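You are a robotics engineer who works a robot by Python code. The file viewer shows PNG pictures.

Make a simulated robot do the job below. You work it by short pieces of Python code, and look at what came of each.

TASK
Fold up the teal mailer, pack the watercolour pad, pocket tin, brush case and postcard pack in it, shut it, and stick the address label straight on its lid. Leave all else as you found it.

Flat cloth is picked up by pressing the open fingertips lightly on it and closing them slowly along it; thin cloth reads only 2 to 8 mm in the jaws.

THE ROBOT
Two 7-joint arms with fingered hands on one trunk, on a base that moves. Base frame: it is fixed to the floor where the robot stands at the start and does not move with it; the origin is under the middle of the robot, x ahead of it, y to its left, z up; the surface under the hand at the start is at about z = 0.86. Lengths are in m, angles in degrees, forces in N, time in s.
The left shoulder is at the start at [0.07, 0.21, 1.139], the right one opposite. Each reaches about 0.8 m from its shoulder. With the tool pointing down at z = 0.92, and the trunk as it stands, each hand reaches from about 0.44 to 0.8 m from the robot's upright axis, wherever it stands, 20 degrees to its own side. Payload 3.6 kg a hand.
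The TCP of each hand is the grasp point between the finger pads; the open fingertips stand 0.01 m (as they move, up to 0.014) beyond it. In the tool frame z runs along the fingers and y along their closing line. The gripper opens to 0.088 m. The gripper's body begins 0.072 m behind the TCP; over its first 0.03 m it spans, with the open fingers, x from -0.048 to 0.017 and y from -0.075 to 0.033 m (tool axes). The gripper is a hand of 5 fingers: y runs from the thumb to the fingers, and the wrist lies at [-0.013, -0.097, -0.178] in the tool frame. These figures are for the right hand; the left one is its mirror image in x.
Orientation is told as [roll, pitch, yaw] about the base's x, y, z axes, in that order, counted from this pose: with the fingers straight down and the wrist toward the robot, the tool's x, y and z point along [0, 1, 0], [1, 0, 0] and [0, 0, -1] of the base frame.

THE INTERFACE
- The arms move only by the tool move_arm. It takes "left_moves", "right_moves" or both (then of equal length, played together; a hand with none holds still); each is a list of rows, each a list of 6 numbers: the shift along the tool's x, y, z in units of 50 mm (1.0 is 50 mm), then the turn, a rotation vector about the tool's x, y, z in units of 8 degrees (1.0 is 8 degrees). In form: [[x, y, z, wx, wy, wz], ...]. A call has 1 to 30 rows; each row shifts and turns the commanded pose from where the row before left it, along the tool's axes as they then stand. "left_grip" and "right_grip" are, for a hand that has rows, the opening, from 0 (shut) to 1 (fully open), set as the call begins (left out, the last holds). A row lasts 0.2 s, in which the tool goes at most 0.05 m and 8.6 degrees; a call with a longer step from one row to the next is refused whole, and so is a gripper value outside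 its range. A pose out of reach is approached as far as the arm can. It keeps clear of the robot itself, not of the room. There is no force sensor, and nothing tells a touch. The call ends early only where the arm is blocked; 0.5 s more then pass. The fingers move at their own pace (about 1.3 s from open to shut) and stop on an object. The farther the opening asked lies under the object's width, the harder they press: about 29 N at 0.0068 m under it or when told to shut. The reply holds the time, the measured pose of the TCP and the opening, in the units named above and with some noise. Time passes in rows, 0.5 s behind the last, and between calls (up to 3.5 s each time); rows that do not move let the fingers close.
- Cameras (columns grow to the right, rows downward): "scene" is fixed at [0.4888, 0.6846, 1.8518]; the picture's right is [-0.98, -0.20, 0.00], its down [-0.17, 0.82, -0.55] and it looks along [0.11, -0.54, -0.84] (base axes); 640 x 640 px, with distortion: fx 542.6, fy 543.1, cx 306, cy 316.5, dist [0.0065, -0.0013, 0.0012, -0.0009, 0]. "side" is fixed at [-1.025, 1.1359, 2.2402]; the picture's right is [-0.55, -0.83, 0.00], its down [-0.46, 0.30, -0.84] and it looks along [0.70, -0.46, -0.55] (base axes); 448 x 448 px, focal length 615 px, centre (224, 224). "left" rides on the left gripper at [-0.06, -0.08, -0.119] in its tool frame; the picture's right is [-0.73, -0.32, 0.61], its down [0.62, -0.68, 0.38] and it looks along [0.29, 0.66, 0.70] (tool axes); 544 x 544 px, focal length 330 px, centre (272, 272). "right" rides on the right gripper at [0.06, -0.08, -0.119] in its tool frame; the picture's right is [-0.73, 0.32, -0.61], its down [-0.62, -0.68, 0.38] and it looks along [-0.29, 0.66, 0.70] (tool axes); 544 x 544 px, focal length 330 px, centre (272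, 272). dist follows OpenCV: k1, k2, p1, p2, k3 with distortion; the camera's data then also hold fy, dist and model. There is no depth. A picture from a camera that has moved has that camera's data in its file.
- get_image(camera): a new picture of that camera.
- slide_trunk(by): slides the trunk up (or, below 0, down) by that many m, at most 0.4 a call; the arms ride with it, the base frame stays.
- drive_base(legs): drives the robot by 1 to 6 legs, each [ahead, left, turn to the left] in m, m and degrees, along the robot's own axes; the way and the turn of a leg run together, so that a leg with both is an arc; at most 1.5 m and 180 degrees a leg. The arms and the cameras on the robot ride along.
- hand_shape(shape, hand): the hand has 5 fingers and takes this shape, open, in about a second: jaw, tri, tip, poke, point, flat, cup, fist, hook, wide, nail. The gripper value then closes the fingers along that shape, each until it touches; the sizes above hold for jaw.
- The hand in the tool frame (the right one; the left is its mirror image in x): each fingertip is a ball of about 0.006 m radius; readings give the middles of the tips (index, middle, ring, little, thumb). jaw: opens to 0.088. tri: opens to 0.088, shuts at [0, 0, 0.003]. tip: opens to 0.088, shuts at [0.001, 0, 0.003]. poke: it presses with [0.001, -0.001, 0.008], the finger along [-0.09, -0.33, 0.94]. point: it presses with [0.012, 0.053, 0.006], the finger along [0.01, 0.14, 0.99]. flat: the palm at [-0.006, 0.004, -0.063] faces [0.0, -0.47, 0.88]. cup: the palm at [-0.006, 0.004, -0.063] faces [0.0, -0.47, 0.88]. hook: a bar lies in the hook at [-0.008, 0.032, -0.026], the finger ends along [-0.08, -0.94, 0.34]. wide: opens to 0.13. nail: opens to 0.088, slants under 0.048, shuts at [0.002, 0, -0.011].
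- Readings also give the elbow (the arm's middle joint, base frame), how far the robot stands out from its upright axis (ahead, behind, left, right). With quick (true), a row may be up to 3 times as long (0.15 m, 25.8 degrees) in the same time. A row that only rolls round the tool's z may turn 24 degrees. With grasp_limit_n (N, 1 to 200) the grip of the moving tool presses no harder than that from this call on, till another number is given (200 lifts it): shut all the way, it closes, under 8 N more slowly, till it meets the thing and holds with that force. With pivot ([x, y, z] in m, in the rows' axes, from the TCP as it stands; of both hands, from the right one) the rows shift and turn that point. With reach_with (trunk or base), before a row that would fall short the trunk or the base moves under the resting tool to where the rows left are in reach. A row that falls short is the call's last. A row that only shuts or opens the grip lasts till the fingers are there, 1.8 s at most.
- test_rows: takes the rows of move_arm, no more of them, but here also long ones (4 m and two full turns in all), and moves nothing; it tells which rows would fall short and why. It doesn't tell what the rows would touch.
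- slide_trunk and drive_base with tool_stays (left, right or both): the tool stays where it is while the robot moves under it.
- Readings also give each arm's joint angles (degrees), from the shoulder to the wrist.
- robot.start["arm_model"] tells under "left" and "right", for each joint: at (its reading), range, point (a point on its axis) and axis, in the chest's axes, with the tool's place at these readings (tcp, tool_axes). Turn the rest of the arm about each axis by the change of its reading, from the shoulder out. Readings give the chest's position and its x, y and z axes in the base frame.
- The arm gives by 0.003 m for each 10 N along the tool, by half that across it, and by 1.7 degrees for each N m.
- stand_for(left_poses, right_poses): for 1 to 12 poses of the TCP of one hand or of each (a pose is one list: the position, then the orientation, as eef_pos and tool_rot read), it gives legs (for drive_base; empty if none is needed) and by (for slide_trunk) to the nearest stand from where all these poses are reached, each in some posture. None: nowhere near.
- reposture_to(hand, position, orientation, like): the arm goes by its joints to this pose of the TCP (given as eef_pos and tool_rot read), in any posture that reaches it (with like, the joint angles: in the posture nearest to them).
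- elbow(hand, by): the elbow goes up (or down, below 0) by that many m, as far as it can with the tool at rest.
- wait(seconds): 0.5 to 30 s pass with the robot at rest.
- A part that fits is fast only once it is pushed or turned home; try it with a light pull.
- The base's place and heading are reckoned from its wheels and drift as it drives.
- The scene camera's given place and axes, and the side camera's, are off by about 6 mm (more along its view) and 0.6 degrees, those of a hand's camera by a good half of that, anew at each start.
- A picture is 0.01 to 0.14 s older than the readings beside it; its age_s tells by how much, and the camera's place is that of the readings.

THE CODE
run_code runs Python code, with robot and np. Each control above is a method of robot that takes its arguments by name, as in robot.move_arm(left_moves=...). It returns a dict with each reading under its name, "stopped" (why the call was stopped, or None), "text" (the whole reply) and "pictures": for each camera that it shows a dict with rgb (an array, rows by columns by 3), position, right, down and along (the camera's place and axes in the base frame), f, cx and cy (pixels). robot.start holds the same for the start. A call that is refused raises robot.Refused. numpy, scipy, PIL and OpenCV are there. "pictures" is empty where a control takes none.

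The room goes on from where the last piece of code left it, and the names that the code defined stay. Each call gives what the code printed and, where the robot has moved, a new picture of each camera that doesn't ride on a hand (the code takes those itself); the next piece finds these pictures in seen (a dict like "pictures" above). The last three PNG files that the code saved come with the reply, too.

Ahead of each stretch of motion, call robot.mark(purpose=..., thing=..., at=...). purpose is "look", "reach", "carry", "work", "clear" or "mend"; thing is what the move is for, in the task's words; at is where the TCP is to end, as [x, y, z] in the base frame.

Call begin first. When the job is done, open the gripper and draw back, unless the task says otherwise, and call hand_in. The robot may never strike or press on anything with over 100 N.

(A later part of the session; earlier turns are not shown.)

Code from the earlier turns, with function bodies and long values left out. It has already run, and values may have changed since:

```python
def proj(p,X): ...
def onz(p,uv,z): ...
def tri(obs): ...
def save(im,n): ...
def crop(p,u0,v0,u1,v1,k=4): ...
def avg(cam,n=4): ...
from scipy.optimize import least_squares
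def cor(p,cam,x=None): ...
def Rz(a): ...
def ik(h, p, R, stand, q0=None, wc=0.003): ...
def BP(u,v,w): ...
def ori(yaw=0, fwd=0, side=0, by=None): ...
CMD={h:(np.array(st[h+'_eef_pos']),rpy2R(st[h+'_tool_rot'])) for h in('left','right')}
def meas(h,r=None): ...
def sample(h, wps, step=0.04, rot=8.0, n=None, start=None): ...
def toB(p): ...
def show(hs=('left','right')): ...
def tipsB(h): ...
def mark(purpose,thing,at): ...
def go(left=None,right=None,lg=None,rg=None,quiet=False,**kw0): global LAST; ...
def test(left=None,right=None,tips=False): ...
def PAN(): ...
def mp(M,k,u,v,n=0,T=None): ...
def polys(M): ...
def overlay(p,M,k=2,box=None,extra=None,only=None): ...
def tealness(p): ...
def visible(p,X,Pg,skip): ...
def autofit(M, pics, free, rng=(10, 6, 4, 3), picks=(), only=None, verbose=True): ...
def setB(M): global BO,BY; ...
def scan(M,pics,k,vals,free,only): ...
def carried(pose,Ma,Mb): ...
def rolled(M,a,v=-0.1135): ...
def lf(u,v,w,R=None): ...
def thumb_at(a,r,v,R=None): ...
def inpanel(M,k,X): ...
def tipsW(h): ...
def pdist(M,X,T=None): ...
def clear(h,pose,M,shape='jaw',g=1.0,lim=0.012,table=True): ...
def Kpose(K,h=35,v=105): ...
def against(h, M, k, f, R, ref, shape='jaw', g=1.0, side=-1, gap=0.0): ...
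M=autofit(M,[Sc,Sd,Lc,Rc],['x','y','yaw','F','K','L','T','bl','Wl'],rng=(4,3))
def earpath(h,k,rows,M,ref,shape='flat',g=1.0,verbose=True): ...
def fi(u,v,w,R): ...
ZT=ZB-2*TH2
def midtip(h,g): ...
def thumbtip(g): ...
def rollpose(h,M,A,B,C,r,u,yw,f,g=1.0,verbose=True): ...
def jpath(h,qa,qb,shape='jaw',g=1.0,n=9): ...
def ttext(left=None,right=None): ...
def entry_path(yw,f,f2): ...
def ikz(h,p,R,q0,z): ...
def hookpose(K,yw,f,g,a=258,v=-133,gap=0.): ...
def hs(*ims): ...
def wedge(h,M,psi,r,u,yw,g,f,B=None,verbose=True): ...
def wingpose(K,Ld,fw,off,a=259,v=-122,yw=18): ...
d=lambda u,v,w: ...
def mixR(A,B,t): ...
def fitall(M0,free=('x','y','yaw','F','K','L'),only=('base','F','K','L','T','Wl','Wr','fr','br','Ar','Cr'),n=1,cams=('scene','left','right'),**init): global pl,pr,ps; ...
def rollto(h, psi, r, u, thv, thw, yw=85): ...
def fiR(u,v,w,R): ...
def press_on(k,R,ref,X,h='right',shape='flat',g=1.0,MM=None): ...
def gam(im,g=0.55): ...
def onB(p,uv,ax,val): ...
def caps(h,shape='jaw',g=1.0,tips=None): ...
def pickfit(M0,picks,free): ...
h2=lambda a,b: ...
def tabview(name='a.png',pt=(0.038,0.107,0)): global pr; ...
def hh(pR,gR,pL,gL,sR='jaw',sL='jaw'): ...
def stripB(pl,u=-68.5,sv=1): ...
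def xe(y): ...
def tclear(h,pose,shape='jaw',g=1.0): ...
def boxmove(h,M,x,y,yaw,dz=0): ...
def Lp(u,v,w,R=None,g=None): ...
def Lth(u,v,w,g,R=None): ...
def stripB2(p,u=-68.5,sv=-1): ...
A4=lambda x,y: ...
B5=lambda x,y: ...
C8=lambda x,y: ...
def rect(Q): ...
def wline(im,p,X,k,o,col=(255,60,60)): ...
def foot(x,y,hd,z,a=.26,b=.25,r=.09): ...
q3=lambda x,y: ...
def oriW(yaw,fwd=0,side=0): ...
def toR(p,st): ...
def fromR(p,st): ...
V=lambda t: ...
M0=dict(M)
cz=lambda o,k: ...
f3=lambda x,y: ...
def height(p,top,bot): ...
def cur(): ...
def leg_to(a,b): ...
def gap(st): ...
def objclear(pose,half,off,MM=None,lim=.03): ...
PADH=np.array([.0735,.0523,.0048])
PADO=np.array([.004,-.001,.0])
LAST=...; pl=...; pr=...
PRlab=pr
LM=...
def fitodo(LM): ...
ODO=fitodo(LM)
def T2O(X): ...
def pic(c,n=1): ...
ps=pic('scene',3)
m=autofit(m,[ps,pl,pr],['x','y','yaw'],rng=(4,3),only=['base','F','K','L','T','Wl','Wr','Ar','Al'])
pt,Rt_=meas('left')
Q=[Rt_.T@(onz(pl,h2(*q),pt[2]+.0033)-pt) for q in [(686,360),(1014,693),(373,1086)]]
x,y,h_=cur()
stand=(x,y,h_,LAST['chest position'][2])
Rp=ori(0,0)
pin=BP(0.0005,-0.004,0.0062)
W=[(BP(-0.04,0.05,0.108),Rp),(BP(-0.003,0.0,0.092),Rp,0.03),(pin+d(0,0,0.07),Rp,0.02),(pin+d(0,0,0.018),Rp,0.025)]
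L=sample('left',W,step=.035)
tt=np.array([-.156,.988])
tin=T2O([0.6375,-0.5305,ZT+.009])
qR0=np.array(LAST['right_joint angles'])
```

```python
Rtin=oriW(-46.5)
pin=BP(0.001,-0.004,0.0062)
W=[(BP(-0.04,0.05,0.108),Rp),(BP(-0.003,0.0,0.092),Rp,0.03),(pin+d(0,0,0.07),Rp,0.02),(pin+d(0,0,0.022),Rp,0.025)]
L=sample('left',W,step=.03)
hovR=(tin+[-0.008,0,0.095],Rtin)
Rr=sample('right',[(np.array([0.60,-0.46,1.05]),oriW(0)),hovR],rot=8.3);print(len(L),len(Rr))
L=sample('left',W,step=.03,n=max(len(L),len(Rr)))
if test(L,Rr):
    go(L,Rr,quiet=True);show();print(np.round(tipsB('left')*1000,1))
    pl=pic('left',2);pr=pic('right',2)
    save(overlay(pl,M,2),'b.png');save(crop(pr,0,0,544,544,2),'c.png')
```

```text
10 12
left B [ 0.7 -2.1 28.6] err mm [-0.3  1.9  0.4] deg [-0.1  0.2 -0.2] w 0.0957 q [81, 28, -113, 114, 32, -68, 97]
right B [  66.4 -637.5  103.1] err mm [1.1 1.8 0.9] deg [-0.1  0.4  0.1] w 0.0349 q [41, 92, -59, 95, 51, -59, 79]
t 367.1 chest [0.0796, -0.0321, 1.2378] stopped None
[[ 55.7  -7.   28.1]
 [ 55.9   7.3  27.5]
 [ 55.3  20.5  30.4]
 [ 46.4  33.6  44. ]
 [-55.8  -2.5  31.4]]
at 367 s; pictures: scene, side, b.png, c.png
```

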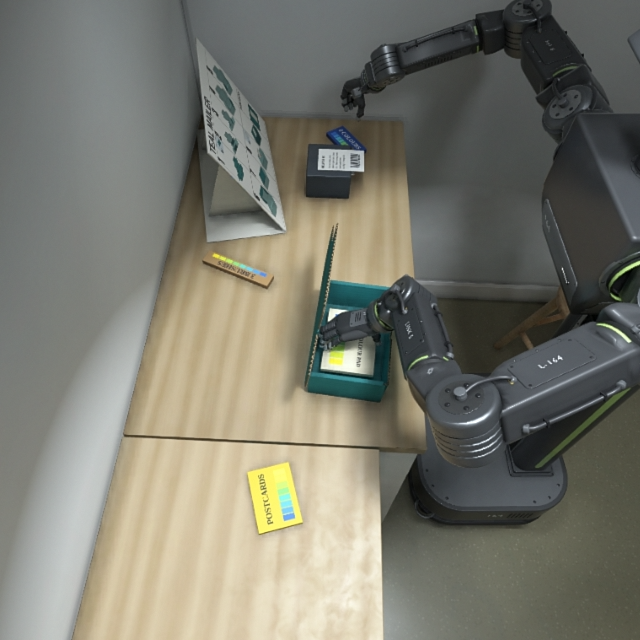

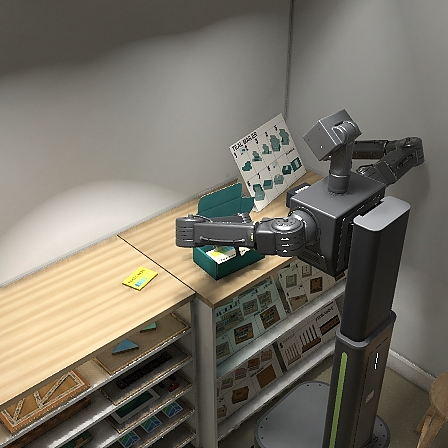

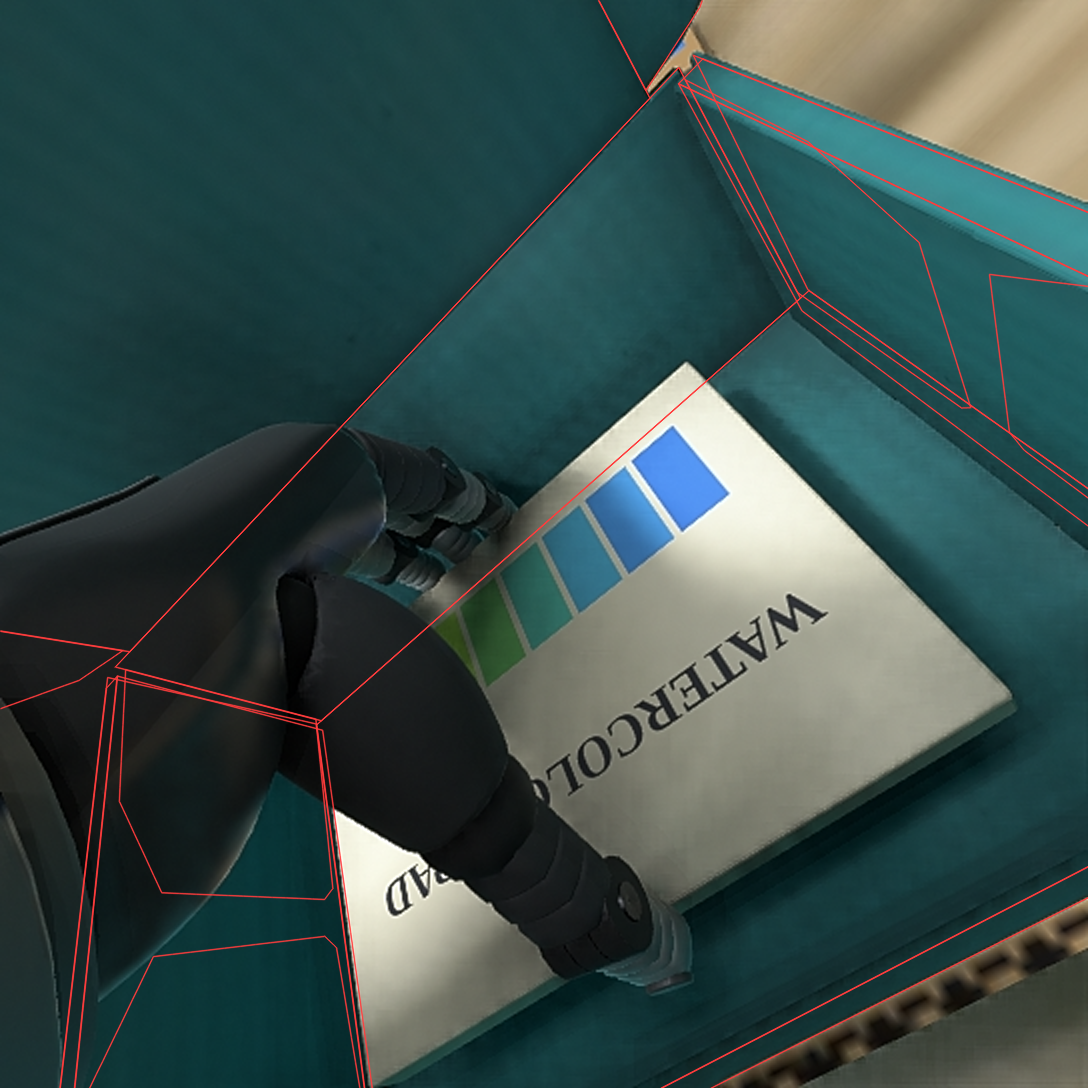

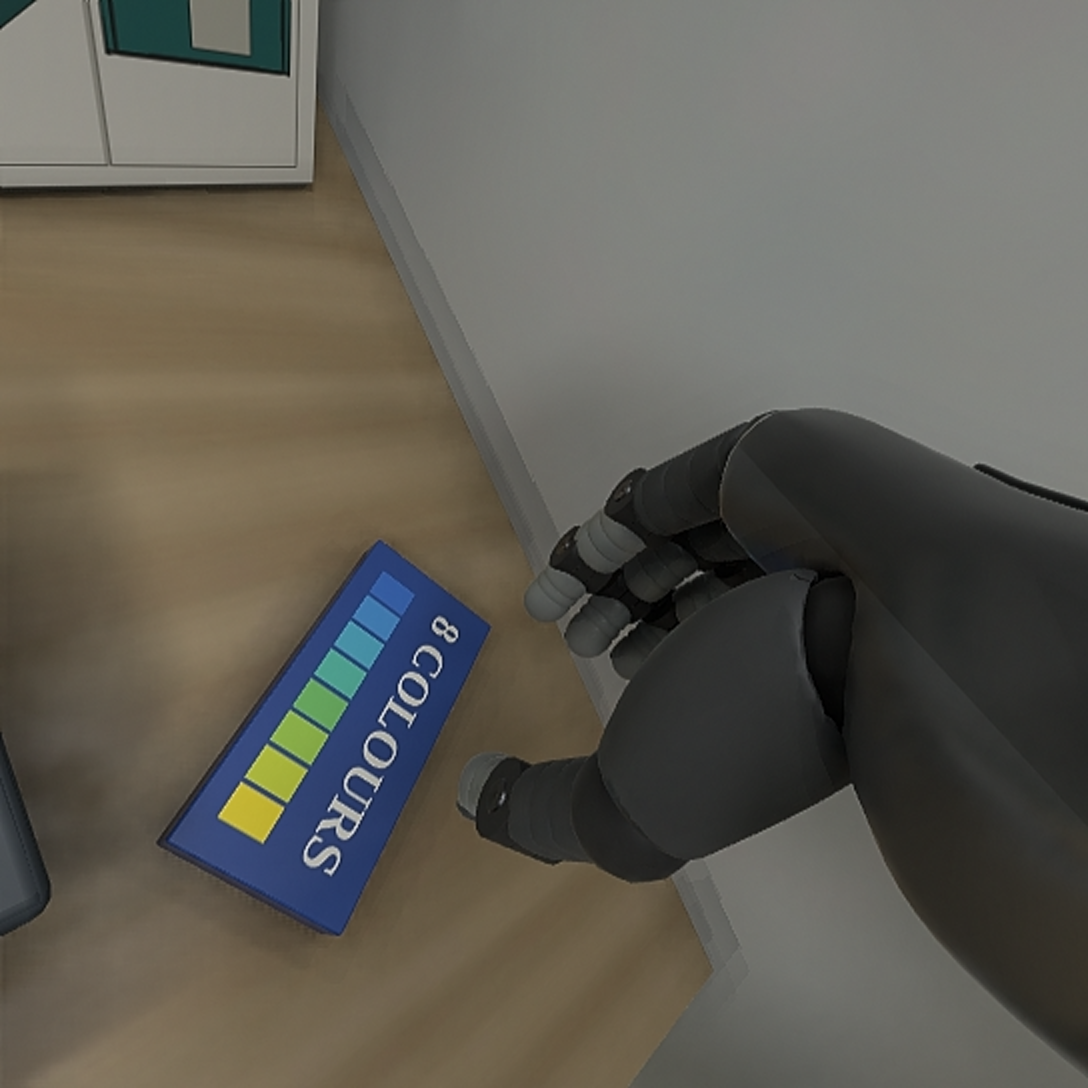

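```python
TQ=[onz(pr,h2(*q),ZT+.012) for q in [(381,540),(492,626),(341,935),(163,840)]];print(np.round(TQ,4));tc=rect(TQ)
L=sample('left',[(pin+d(0,-0.001,-0.0005),Rp)],n=3)
go(L,None,quiet=True);show(['left'])
mark('clear','watercolour pad',BP(0,0,.09))
go([L[-1]]*2,None,lg=0.83,quiet=True);print(np.round(tipsB('left')*1000,1))
pcO=T2O([0.6005,0.4352,ZT+.008]);Rpc=oriW(25.6)
hovL=(pcO+[-0.012,-0.005,0.085],Rpc)
L=sample('left',[(pin+d(0,0,0.03),Rp,0.02),(pin+d(-0.002,0,0.078),Rp,0.035),(BP(-0.035,0.06,0.112),Rp),(BP(-0.035,0.21,0.112),oriW(15)),(hovL[0]+[-0.03,-0.02,0.02],oriW(23)),hovL])
print([clear('left',b,M,'wide',1,lim=.02,table=False) for b in L[4:]])
tb=tipsB('left')
if tb[1][0]-tb[4][0]>0.116 and test(L,None):
    go(L,None,quiet=True);show(['left'])
    mark('reach','pocket tin',tc)
    LAST=robot.hand_shape(shape='wide',hand='right');print(np.round(np.array(LAST['right_fingertips'])*1000,1))
pl=pic('left',2);pr=pic('right',2);ps=pic('scene',2);save(crop(pl,0,0,544,544,2),'b.png');save(overlay(ps,M,4,(280,210,420,410)),'a.png')
```

```text
[[ 0.6992 -0.5568  0.8739]
 [ 0.6596 -0.5946  0.8739]
 [ 0.5812 -0.512   0.8739]
 [ 0.6214 -0.4733  0.8739]]
c [ 0.6403 -0.5342  0.8739] e1 0.0553 @-136.2 e2 0.1140 @133.3
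left B [ 0.8 -2.2  7.3] err mm [-0.2  2.8  1.6] deg [-0.   0.2  0.1] w 0.0956 q [79, 27, -114, 111, 28, -67, 98]
t 368.2 chest [0.0781, -0.0335, 1.2426] stopped None
[[ 61.5  -7.3   8.4]
 [ 61.    5.9   7.5]
 [ 61.3  20.5  11.8]
 [ 56.3  33.1  28.1]
 [-58.6  -1.9  10.4]]
['', '', '', '', '', '', '', '', '']
left B [ 88.7 325.5  91.8] err mm [-1.1  3.6  0.6] deg [-0.1  0.2 -0.1] w 0.1028 q [93, 57, -114, 90, 56, -47, 65]
t 376.8 chest [0.0787, -0.0317, 1.2392] stopped None
[[  5.5  68.5 -12.5]
 [ -8.8  68.3  -9.3]
 [-23.3  65.8 -10.4]
 [-38.3  58.8 -26.2]
 [ -1.1 -70.3 -12.5]]
at 378 s; pictures: scene, side, b.png, a.png
```

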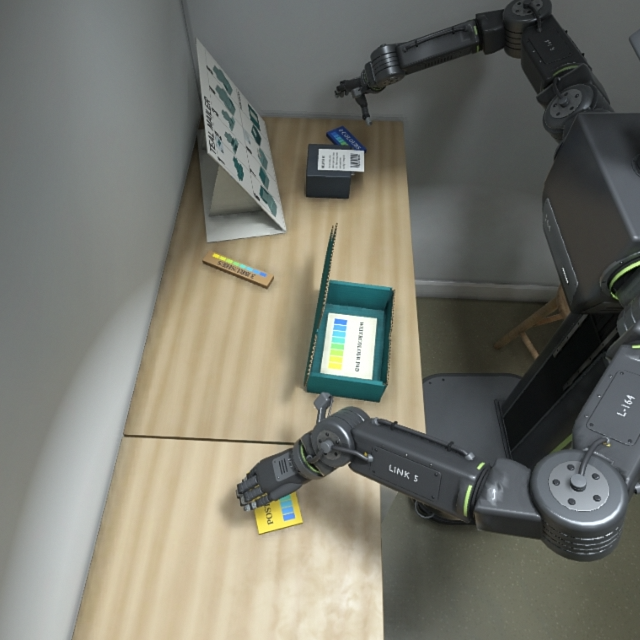

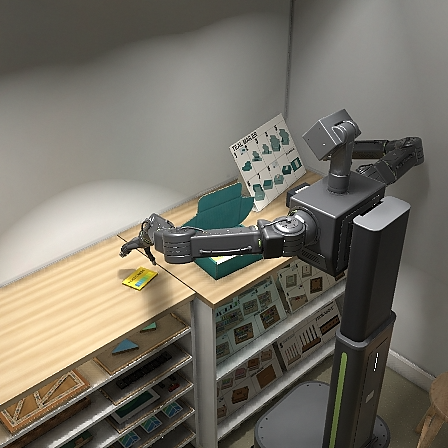

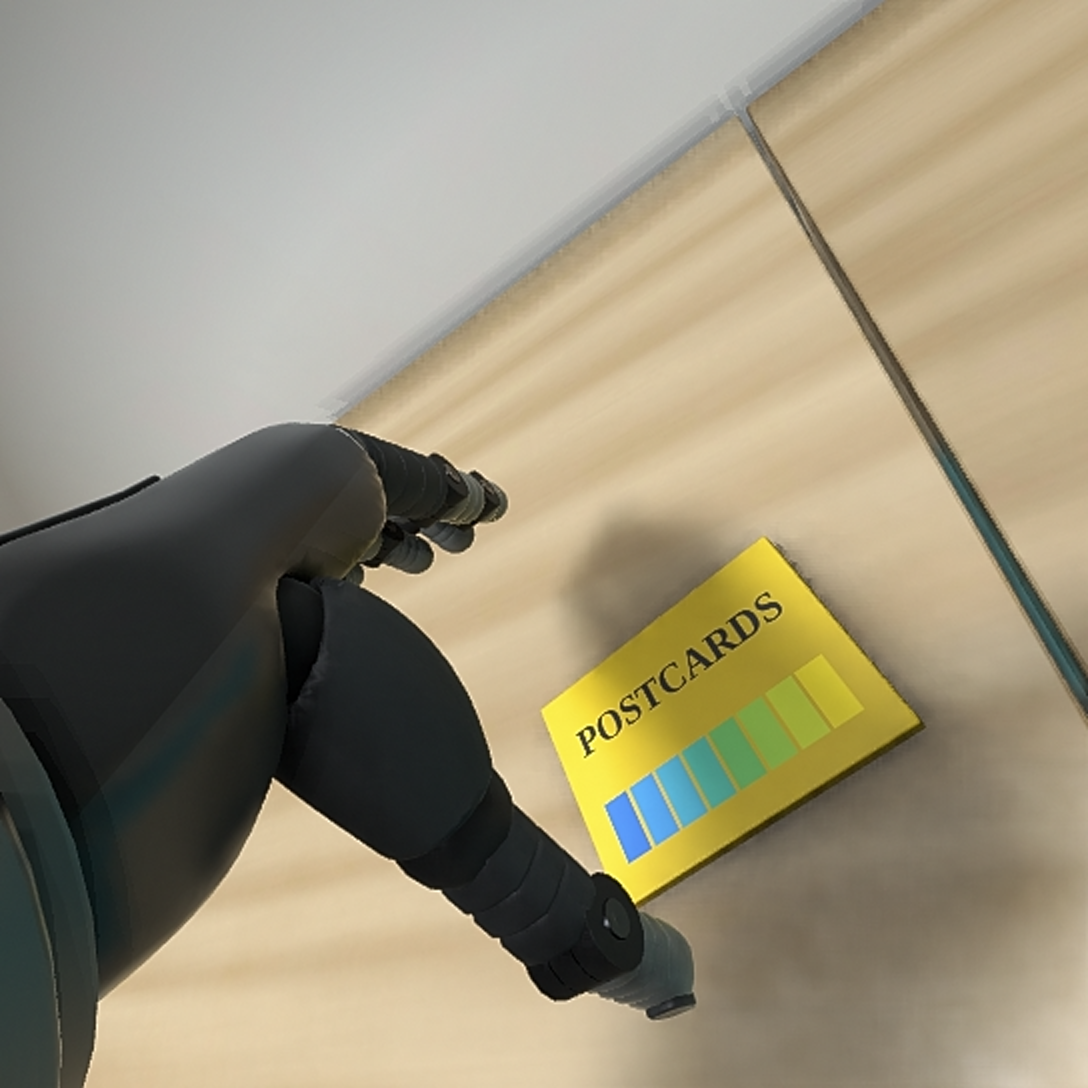

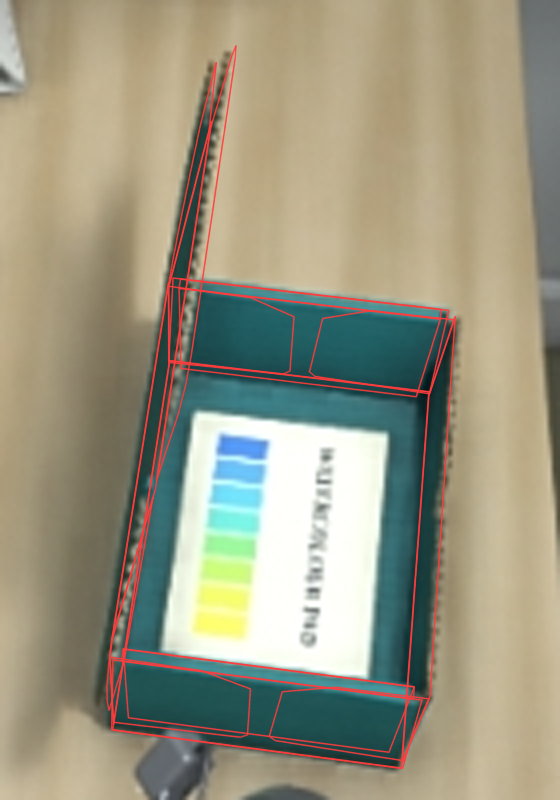

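```python
PLpc=pl
Rtin=oriW(-46.5);pg=np.r_[tc[:2],ZT+0.0035]-Rtin@[-0.003,-0.0005,0]
Rr=sample('right',[(pg+[0,0,0.025],Rtin,0.03),(pg,Rtin,0.014)])
if test(None,Rr):
    go(None,Rr,quiet=True);print(np.round((tipsW('right')-np.r_[tc[:2],ZT])@Rz(-46.5)*1000,1))
    go(None,[Rr[-1]]*2,rg=0.65,quiet=True,grasp_limit_n=14);show(['right']);print(np.round((tipsW('right')-np.r_[tc[:2],ZT])@Rz(-46.5)*1000,1))
    if LAST['right_width']>0.1:
        mark('carry','pocket tin',BP(-.024,0,0.013))
        Rr=sample('right',[(pg+[0,0,0.012],Rtin,0.008),(pg+[-0.008,0,0.05],Rtin,0.025)])
        go(None,Rr,quiet=True);show(['right'])
pr=pic('right',2);save(crop(pr,0,0,544,544,2),'c.png')
```

```text
[[ 71.1  10.6  16.6]
 [ 72.3  -5.1  14.8]
 [ 72.4 -18.1  18.6]
 [ 65.6 -33.2  34.8]
 [-70.2   4.2  17.7]]
right B [  83.3 -638.3    6.2] err mm [2.4 2.9 4.5] deg [0.3 0.4 0.1] w 0.1109 q [36, 80, -62, 81, 44, -50, 83]
t 380.7 chest [0.0782, -0.0312, 1.2392] stopped None
[[ 60.8  11.7  12.2]
 [ 61.1  -2.6  10.2]
 [ 60.6 -15.9  13.1]
 [ 54.3 -28.9  27.7]
 [-62.3   8.4  13.3]]
right B [  74.1 -639.    52.4] err mm [1.2 1.7 0.7] deg [-0.1 -0.1 -0. ] w 0.0873 q [37, 86, -60, 89, 46, -54, 82]
t 382.1 chest [0.0786, -0.0316, 1.2392] stopped None
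at 382 s; pictures: scene, side, c.png
```

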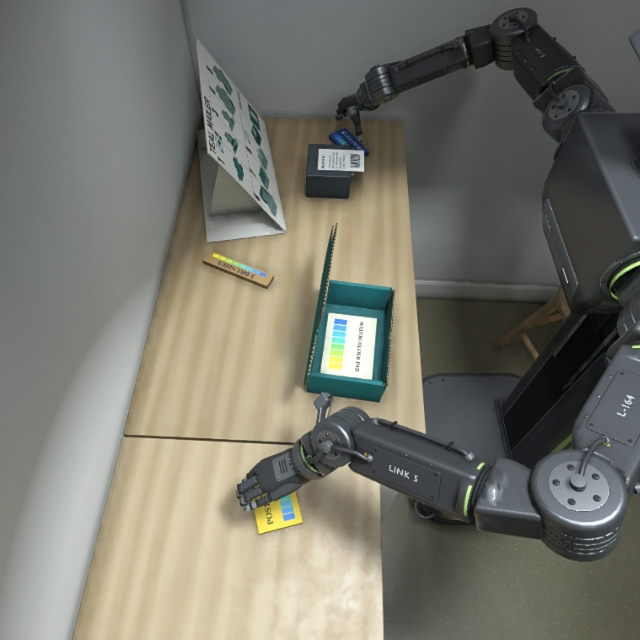

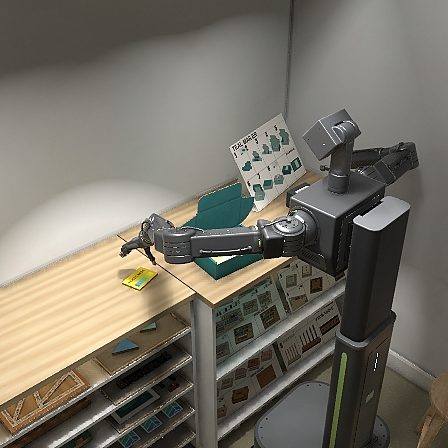

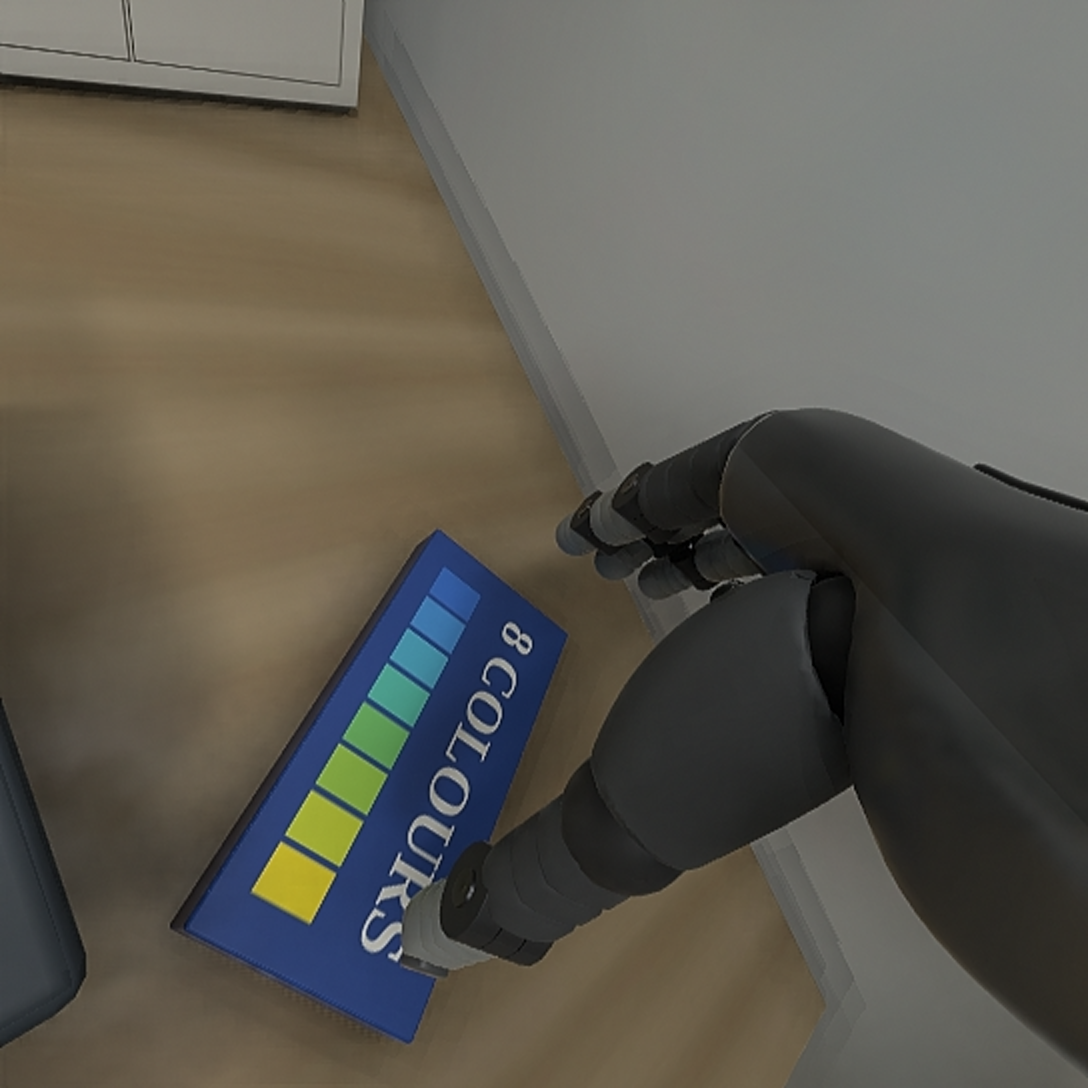

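```python
TQ=[onz(pr,h2(*q),ZT+.012) for q in [(438,530),(568,635),(413,1040),(180,924)]];tc=rect(TQ)
print(height(pr,h2(180,924),h2(170,926)))
Rt2=oriW(43.4,0,-5);gp=np.r_[tc[:2],ZT+0.0065]+Rz(133.4)@[0.010,0,0]
pg=gp-Rt2@np.array([-0.002,0,0.003])
pa,Ra=CMD['right']
R1=sample('right',[(pg+[-0.004,0.002,0.045],Rt2),(pg+[0,0,0.02],Rt2,0.02)],rot=8.3)
R2=sample('right',[(pg,Rt2,0.012)],start=R1[-1])
Rin=ori(0,0,-5);pinT=BP(-0.023,-0.020+0.010,0.0095+0.0065)-Rin@np.array([-0.002,0,0.003])
W=[(pg+[0,0,0.012],Rt2,0.008),(pg+[-0.02,0.005,0.075],Rt2,0.03),(np.array([0.585,-0.46,0.995]),oriW(50,0,-5)),(np.array([0.545,-0.27,0.995]),oriW(58,0,-5)),(BP(-0.035,-0.14,0.112),ori(50,0,-5)),(BP(-0.028,-0.035,0.100),ori(10,0,-5)),(pinT+d(0,0,0.07),Rin,0.025),(pinT+d(0,0,0.018),Rin,0.025)]
R3=sample('right',W,start=R2[-1]);print(len(R1),len(R3))
TINH=np.array([.057,.028,.006]);TINO=np.array([-.012,0,.003])
for b in R3[8:]: print(np.round(toB(b[0])*1000),clear('right',b,M,'jaw',.5,lim=.02,table=False),'|',objclear(b,TINH,TINO,lim=.02))
print('wrist t',(pg+Rt2@[-.013,-.097,-.178])[:2]@tt)
print(test(None,R1+R2),test(None,R1+R2+R3+[(pinT,Rin)]))
```

```text
c [ 0.6322 -0.525   0.8739] e1 0.0556 @-136.3 e2 0.1129 @133.3
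(array([ 0.613 , -0.4648,  0.8619]), np.float64(0.009000000000000001))
13 25
[   8. -434.  131.]  | 
[   2. -395.  131.]  | 
[  -4. -356.  130.]  | 
[  -9. -317.  127.]  | 
[ -15. -278.  123.]  | 
[ -21. -239.  120.]  | 
[ -26. -200.  117.]  | 
[ -32. -161.  114.]  | 
[ -34. -131.  111.]  | 
[ -33. -110.  109.]  | 
[-32. -89. 106.]  | F 18
[-30. -69. 104.]  | F 16
[-29. -48. 101.]  | F 16
[-27. -27.  97.]  | F 18, Br 19, Cr 19
[-23.  -8.  86.] F:thumb 19 | 
[-23.  -8.  61.] F:thumb 13 | 
[-23.  -8.  37.] F:thumb 7 | 
wrist t -0.6599652900813592
True True
at 382 s; pictures: scene, side
```

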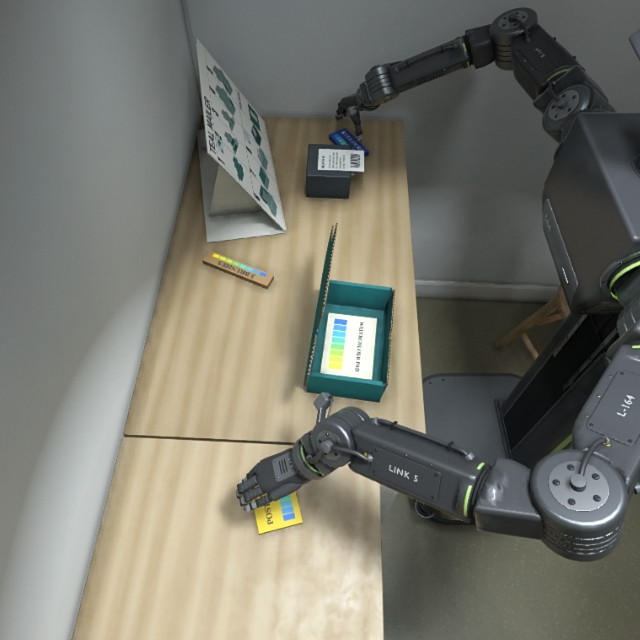

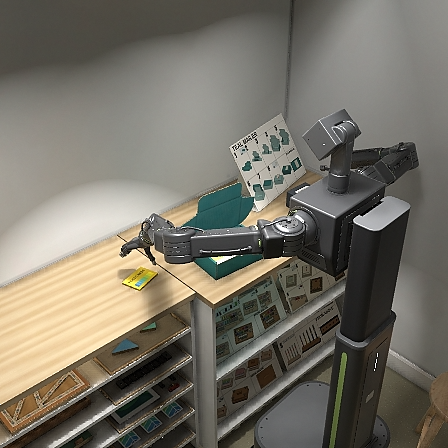

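```python
mark('mend','pocket tin',pg)
go(None,R1,rg=0.6,quiet=True);show(['right']);print(np.round((tipsW('right')-np.r_[tc[:2],ZT])@Rz(43.4)*1000,1))
pr=pic('right',2);save(overlay(pr,M,2,extra=TQ+list(tipsW('right'))),'c.png')
```

```text
right B [  64.3 -624.    29.9] err mm [ 1.5 -0.3  2.4] deg [-0.  -0.1  0.1] w 0.0791 q [34, 84, -62, 65, 138, -43, -80]
t 385.4 chest [0.0786, -0.0319, 1.2392] stopped None
[[ 46.1  16.6  26.6]
 [ 45.7   1.   30.2]
 [ 47.  -11.9  34.1]
 [ 46.3 -23.4  49.9]
 [-45.   10.8  28.3]]
at 385 s; pictures: scene, side, c.png
```

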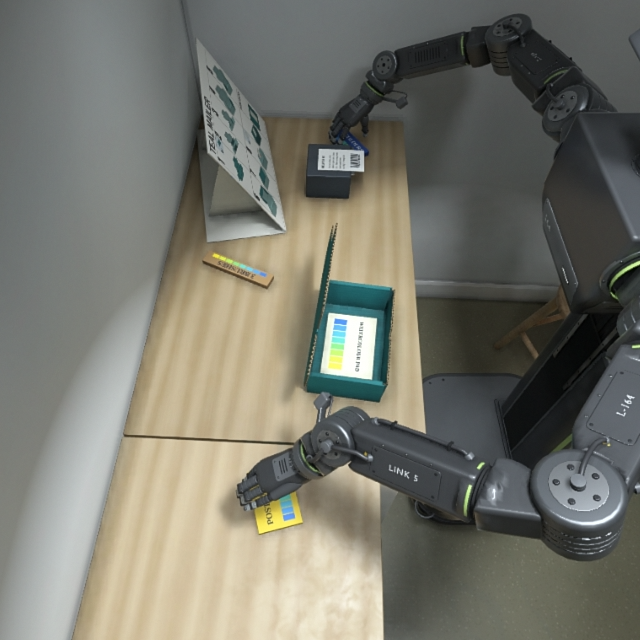

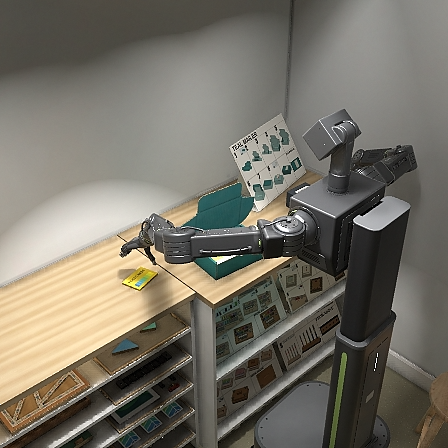

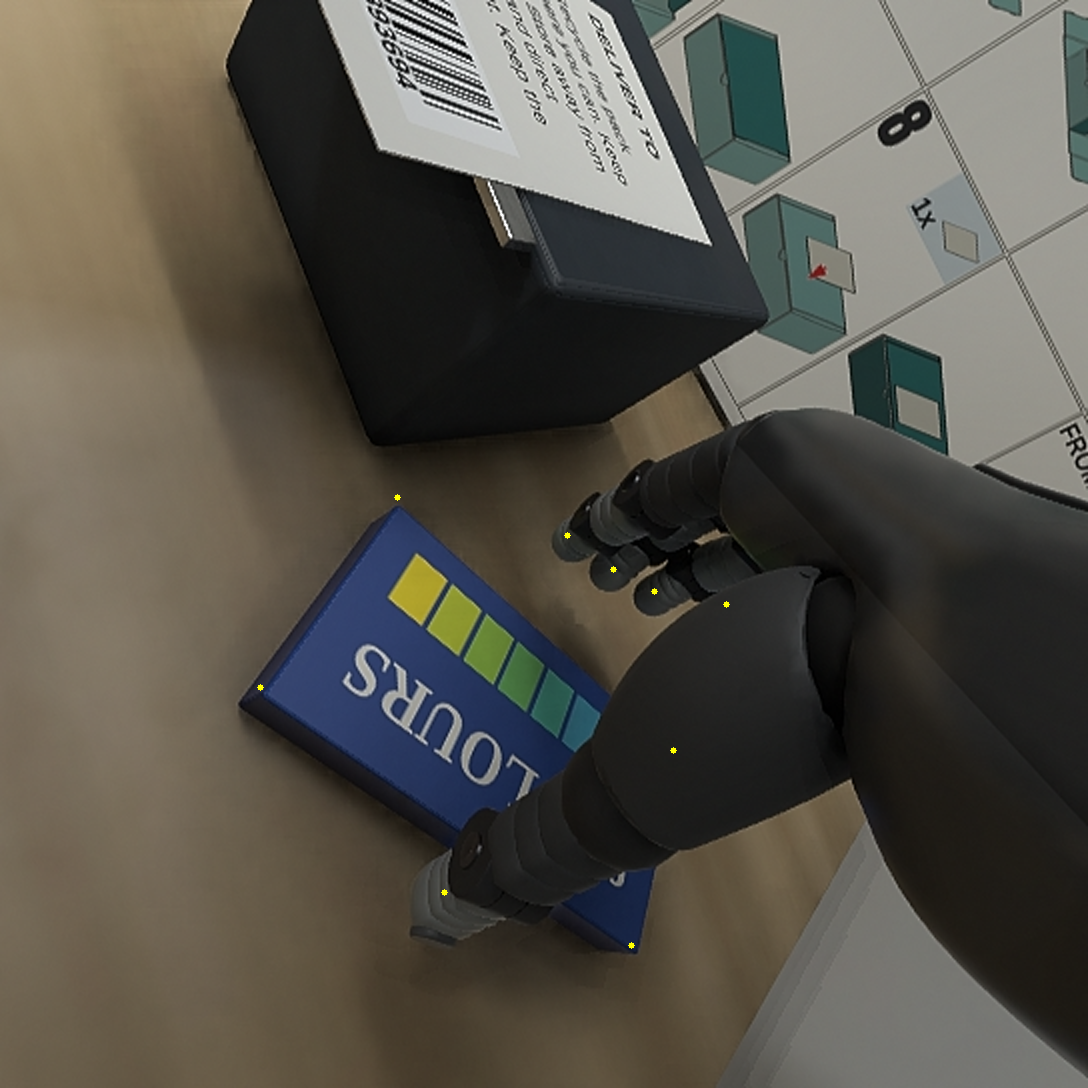

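```python
PRlab2=pr
pa,Ra=CMD['right'];pg=pa+[0,0,-0.020]
Rr=sample('right',[(pg,Ra)],n=2)
go(None,Rr,quiet=True)
go(None,[Rr[-1]]*2,rg=0.25,quiet=True,grasp_limit_n=15);show(['right']);print(np.round((tipsW('right')-np.r_[tc[:2],ZT])@Rz(43.4)*1000,1))
if 0.045<LAST['right_width']<0.062:
    mark('carry','pocket tin',pinT)
    Rr=sample('right',[(pg+[0,0,0.012],Ra,0.008),(pg+[-0.012,0.003,0.05],Ra,0.025)])
    go(None,Rr,quiet=True);show(['right'])
pr=pic('right',2);save(crop(pr,0,0,544,544,2),'c.png')
```

```text
right B [  63.1 -622.4    7.9] err mm [0.3 1.3 0.4] deg [-0.1  0.   0. ] w 0.0483 q [37, 82, -68, 62, 141, -41, -84]
t 387.9 chest [0.0796, -0.0321, 1.2415] stopped None
[[ 32.   18.    6.3]
 [ 32.    3.5   7.8]
 [ 32.  -10.3  12. ]
 [ 28.3 -21.4  22.6]
 [-31.1  13.8   8. ]]
right B [  52.3 -617.9   59.1] err mm [1.2 2.1 1.6] deg [-0.3 -0.1  0.1] w 0.048 q [39, 90, -67, 73, 138, -41, -77]
t 389.2 chest [0.0792, -0.0322, 1.2415] stopped None
at 389 s; pictures: scene, side, c.png
```

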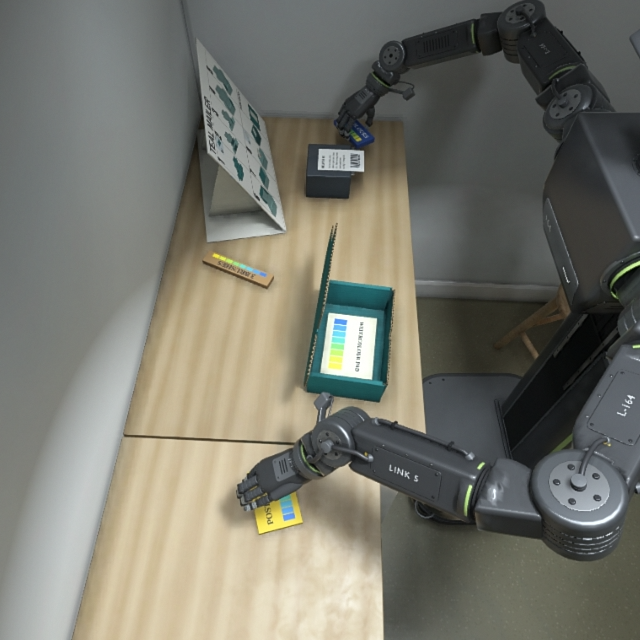

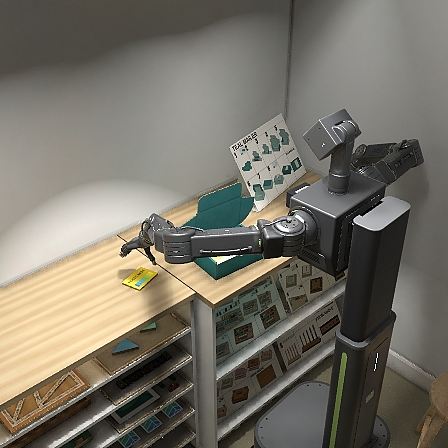

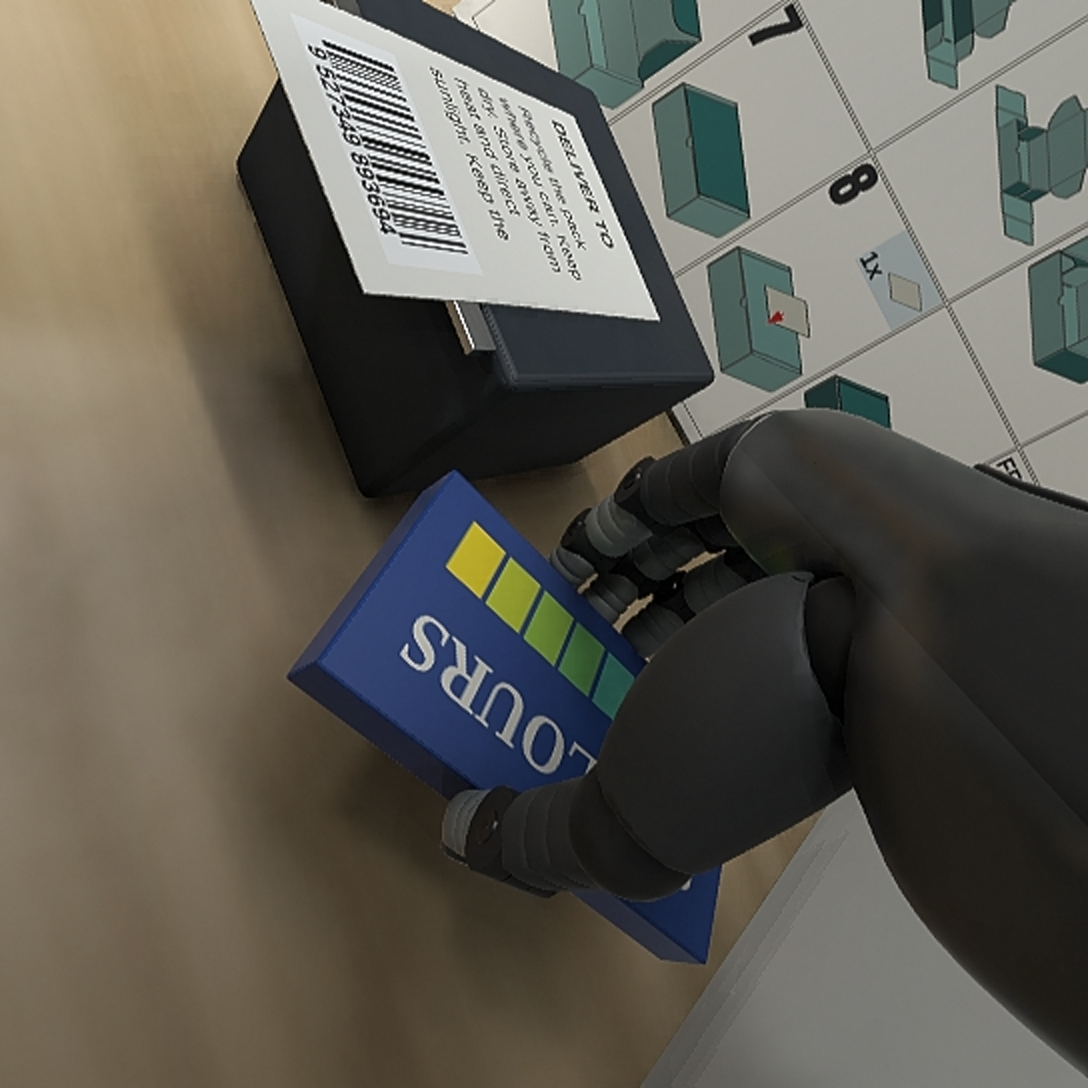

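```python
PRlab3=pr
pinT=BP(-0.0225,-0.008,0.0192)
W=[(np.array([0.585,-0.47,0.995]),oriW(50,0,-5),0.035),(np.array([0.545,-0.27,0.995]),oriW(58,0,-5),0.045),(BP(-0.035,-0.14,0.114),ori(50,0,-5),0.045),(BP(-0.027,-0.035,0.104),ori(10,0,-5)),(pinT+d(0,0,0.068),Rin,0.025),(pinT+d(0,0,0.016),Rin,0.025)]
Rr=sample('right',W);print(len(Rr))
if test(None,Rr+[(pinT,Rin)]):
    go(None,Rr,quiet=True);show(['right']);print(np.round(tipsB('right')*1000,1))
    pr=pic('right',2);save(overlay(pr,M,2),'c.png')
```

```text
21
right B [-22.2  -7.8  33.1] err mm [ 0.3  0.2 -2.1] deg [-0.5  0.2  0.4] w 0.0478 q [98, -1, -127, 105, 55, -76, 127]
t 394.9 chest [0.0781, -0.028, 1.2345] stopped None
[[  9.2  -3.8  29.6]
 [  8.8 -17.2  31.2]
 [  9.1 -30.5  35.2]
 [  5.4 -42.   46.2]
 [-54.5  -7.2  30.7]]
at 395 s; pictures: scene, side, c.png
```

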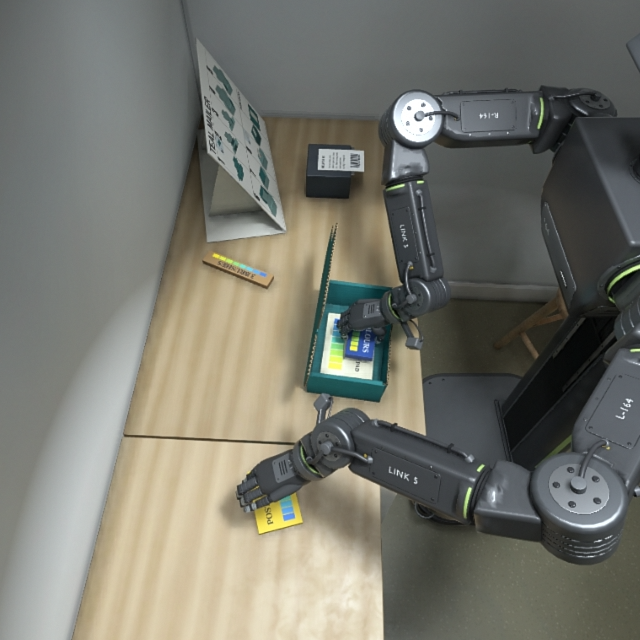

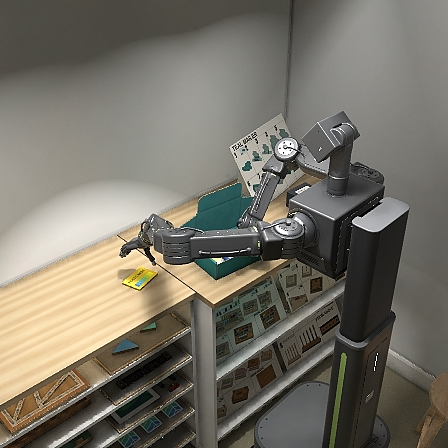

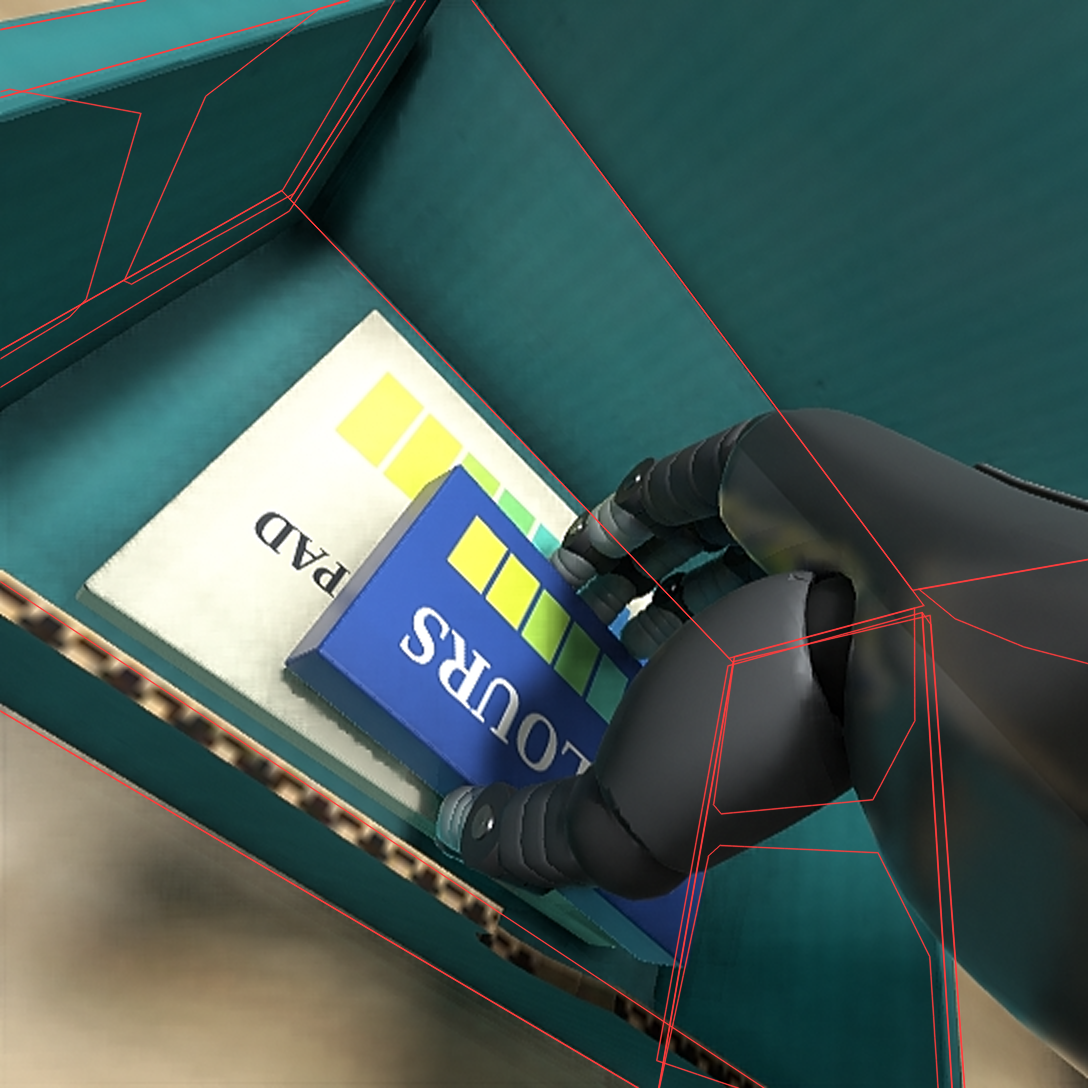

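```python
pa,Ra=CMD['right'];pe=pa+d(0,0,-0.0145)
Rr=sample('right',[(pe,Ra)],n=2)
go(None,Rr,quiet=True);show(['right'])
mark('clear','pocket tin',pe+d(0,0,.08))
go(None,[Rr[-1]]*2,rg=0.45,quiet=True);print(np.round(tipsB('right')*1000,1))
brO=T2O([0.805,-0.0445,ZT]);ba=-14.0
Rb=oriW(ba+90,0,-8);gb=brO+Rz(ba)@[-0.046,0,0.0065];pb=gb-Rb@np.array([-0.002,0,0.003])
W=[(pe+d(0,0,0.03),Ra,0.02),(pe+d(-0.004,-0.01,0.082),ori(4,0,-5),0.035),(BP(-0.035,-0.12,0.114),ori(46,0,-6)),(np.array([0.55,-0.135,0.965]),oriW(66,0,-8)),(np.array([0.665,-0.125,0.945]),Rb),(pb+[-0.012,-0.008,0.045],Rb)]
R1=sample('right',W)
SL=np.array([T2O([0.7235,-0.184,0.8644]),T2O([0.8655,-0.1274,1.1241])]);sdir=T2O([0.782,-0.622,0])-T2O([0.7235,-0.184,0])
def standclear(h,pose,shape='jaw',g=.5):
    N,X,r=caps(h,shape,g);W_=X@pose[1].T+pose[0]
    e=SL[1]-SL[0];f=np.cross(e,[0,0,1]);f=f/np.linalg.norm(f)*0.40*np.sign(-f[1])
    G=np.array([SL[0]+e*a+f*b for a in np.linspace(0,1,40) for b in np.linspace(0,1,50)])
    D=np.linalg.norm(W_[:,None]-G[None],axis=2).min(1)-r;return 'stand:%s %.0f'%(N[D.argmin()],D.min()*1000)
for b in R1[3:]+[(pb,Rb)]: print(np.round(b[0],3),clear('right',b,M,'jaw',.6,lim=.035,table=False),standclear('right',b))
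Rbin=ori(6,0,-8);pbin=BP(0.027,0.046,0.0095+0.0065)-Rbin@np.array([-0.002,0,0.003])
W2=[(pb,Rb,.02),(pb+[0,0,0.012],Rb,0.008),(pb+[-0.03,-0.012,0.05],Rb,0.03),(np.array([0.63,-0.135,0.95]),Rb),(np.array([0.52,-0.125,0.975]),oriW(55,0,-8)),(BP(-0.045,-0.07,0.108),ori(22,0,-8)),(BP(-0.02,0.03,0.102),Rbin),(pbin+d(-0.003,0,0.07),Rbin,0.025),(pbin+d(0,0,0.016),Rbin,0.025)]
R2=sample('right',W2,start=R1[-1])
BRH=np.array([.084,.0165,.0063]);BRO=np.array([-.048,0,.0095])
for b in R2[4:]: print(np.round(toB(b[0])*1000),clear('right',b,M,'jaw',.4,lim=.025,table=False),'|',objclear(b,BRH,BRO,lim=.025))
print(len(R1),test(None,R1),len(R2),test(None,R1+R2+[(pbin,Rbin)]))
```

```text
right B [-20.8  -7.   21.6] err mm [1.7 1.  0.9] deg [-0.5 -0.   0.3] w 0.0477 q [96, -2, -128, 104, 54, -75, 127]
t 395.8 chest [0.0781, -0.0292, 1.2341] stopped None
[[ 14.8  -4.4  15.7]
 [ 12.5 -16.4  16. ]
 [ 12.7 -32.8  21.1]
 [  9.8 -43.2  32. ]
 [-59.6  -8.2  17.4]]
[0.498 0.067 0.968] F:thumb 26 stand:little 308
[0.498 0.048 0.97 ] F:thumb 27 stand:little 297
[0.497 0.029 0.972] F:thumb 29, Ar:thumb 34, Br:thumb 31, Cr:thumb 31 stand:little 287
[0.497 0.01  0.974] F:thumb 31, fr:thumb 31, Ar:thumb 27, Br:thumb 27, Cr:thumb 27 stand:little 279
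[ 0.496 -0.009  0.977] Ar:thumb 33, Br:middle 31, Cr:middle 31 stand:little 271
[ 0.503 -0.035  0.976] Ar:index 28, Br:index 27, Cr:index 28 stand:little 254
[ 0.52  -0.07   0.972] Wr:littleP 26 stand:little 224
[ 0.536 -0.105  0.968] Wr:littleP 29 stand:little 197
[ 0.555 -0.135  0.964]  stand:little 171
[ 0.593 -0.131  0.958] Wr:indexP 29 stand:little 138
[ 0.631 -0.128  0.951]  stand:little 108
[ 0.668 -0.122  0.944]  stand:little 85
[ 0.694 -0.096  0.935]  stand:thumb 78
[ 0.721 -0.07   0.925]  stand:palm 76
[ 0.748 -0.043  0.916]  stand:wrist 65
[ 0.76  -0.035  0.871]  stand:wrist 47
[ 208. -158.   43.]  | 
[ 186. -170.   60.]  | 
[ 156. -193.   69.]  | 
[ 126. -217.   77.]  | 
[  96. -240.   85.]  | 
[  59. -239.   94.]  | 
[  22. -233.  102.]  | 
[ -16. -227.  111.]  | 
[ -24. -190.  111.]  | 
[ -31. -152.  110.]  | fr 18, Ar 13, Br 13, Cr 15
[ -37. -113.  109.]  | F 15, fr 19, Ar 16, Br 15, Cr 15
[-44. -75. 108.]  | F 13, fr 25, Ar 22, Br 20, Cr 20
[-37. -37. 106.]  | F 17, Ar 25, Br 24, Cr 24
[-27.   1. 104.]  | 
[-15.  32. 100.]  | 
[ 7. 41. 94.] L:littleP 20 | 
[24. 48. 83.] K:middle 20, L:littleP 4 | K 22, L 16, bl 25, Bl 21, Cl 21, Br 23, Cr 23
[25. 48. 59.] K:middle 13, L:littleP 5 | K 17, L 18, bl 24, Cl 21, br 24, Br 22, Cr 20
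[27. 48. 35.] K:ringP 7, L:littleP 7 | base 14, K 15, bl 24, Cl 21, br 24, Cr 20
18 True 23 True
at 397 s; pictures: scene, side
```

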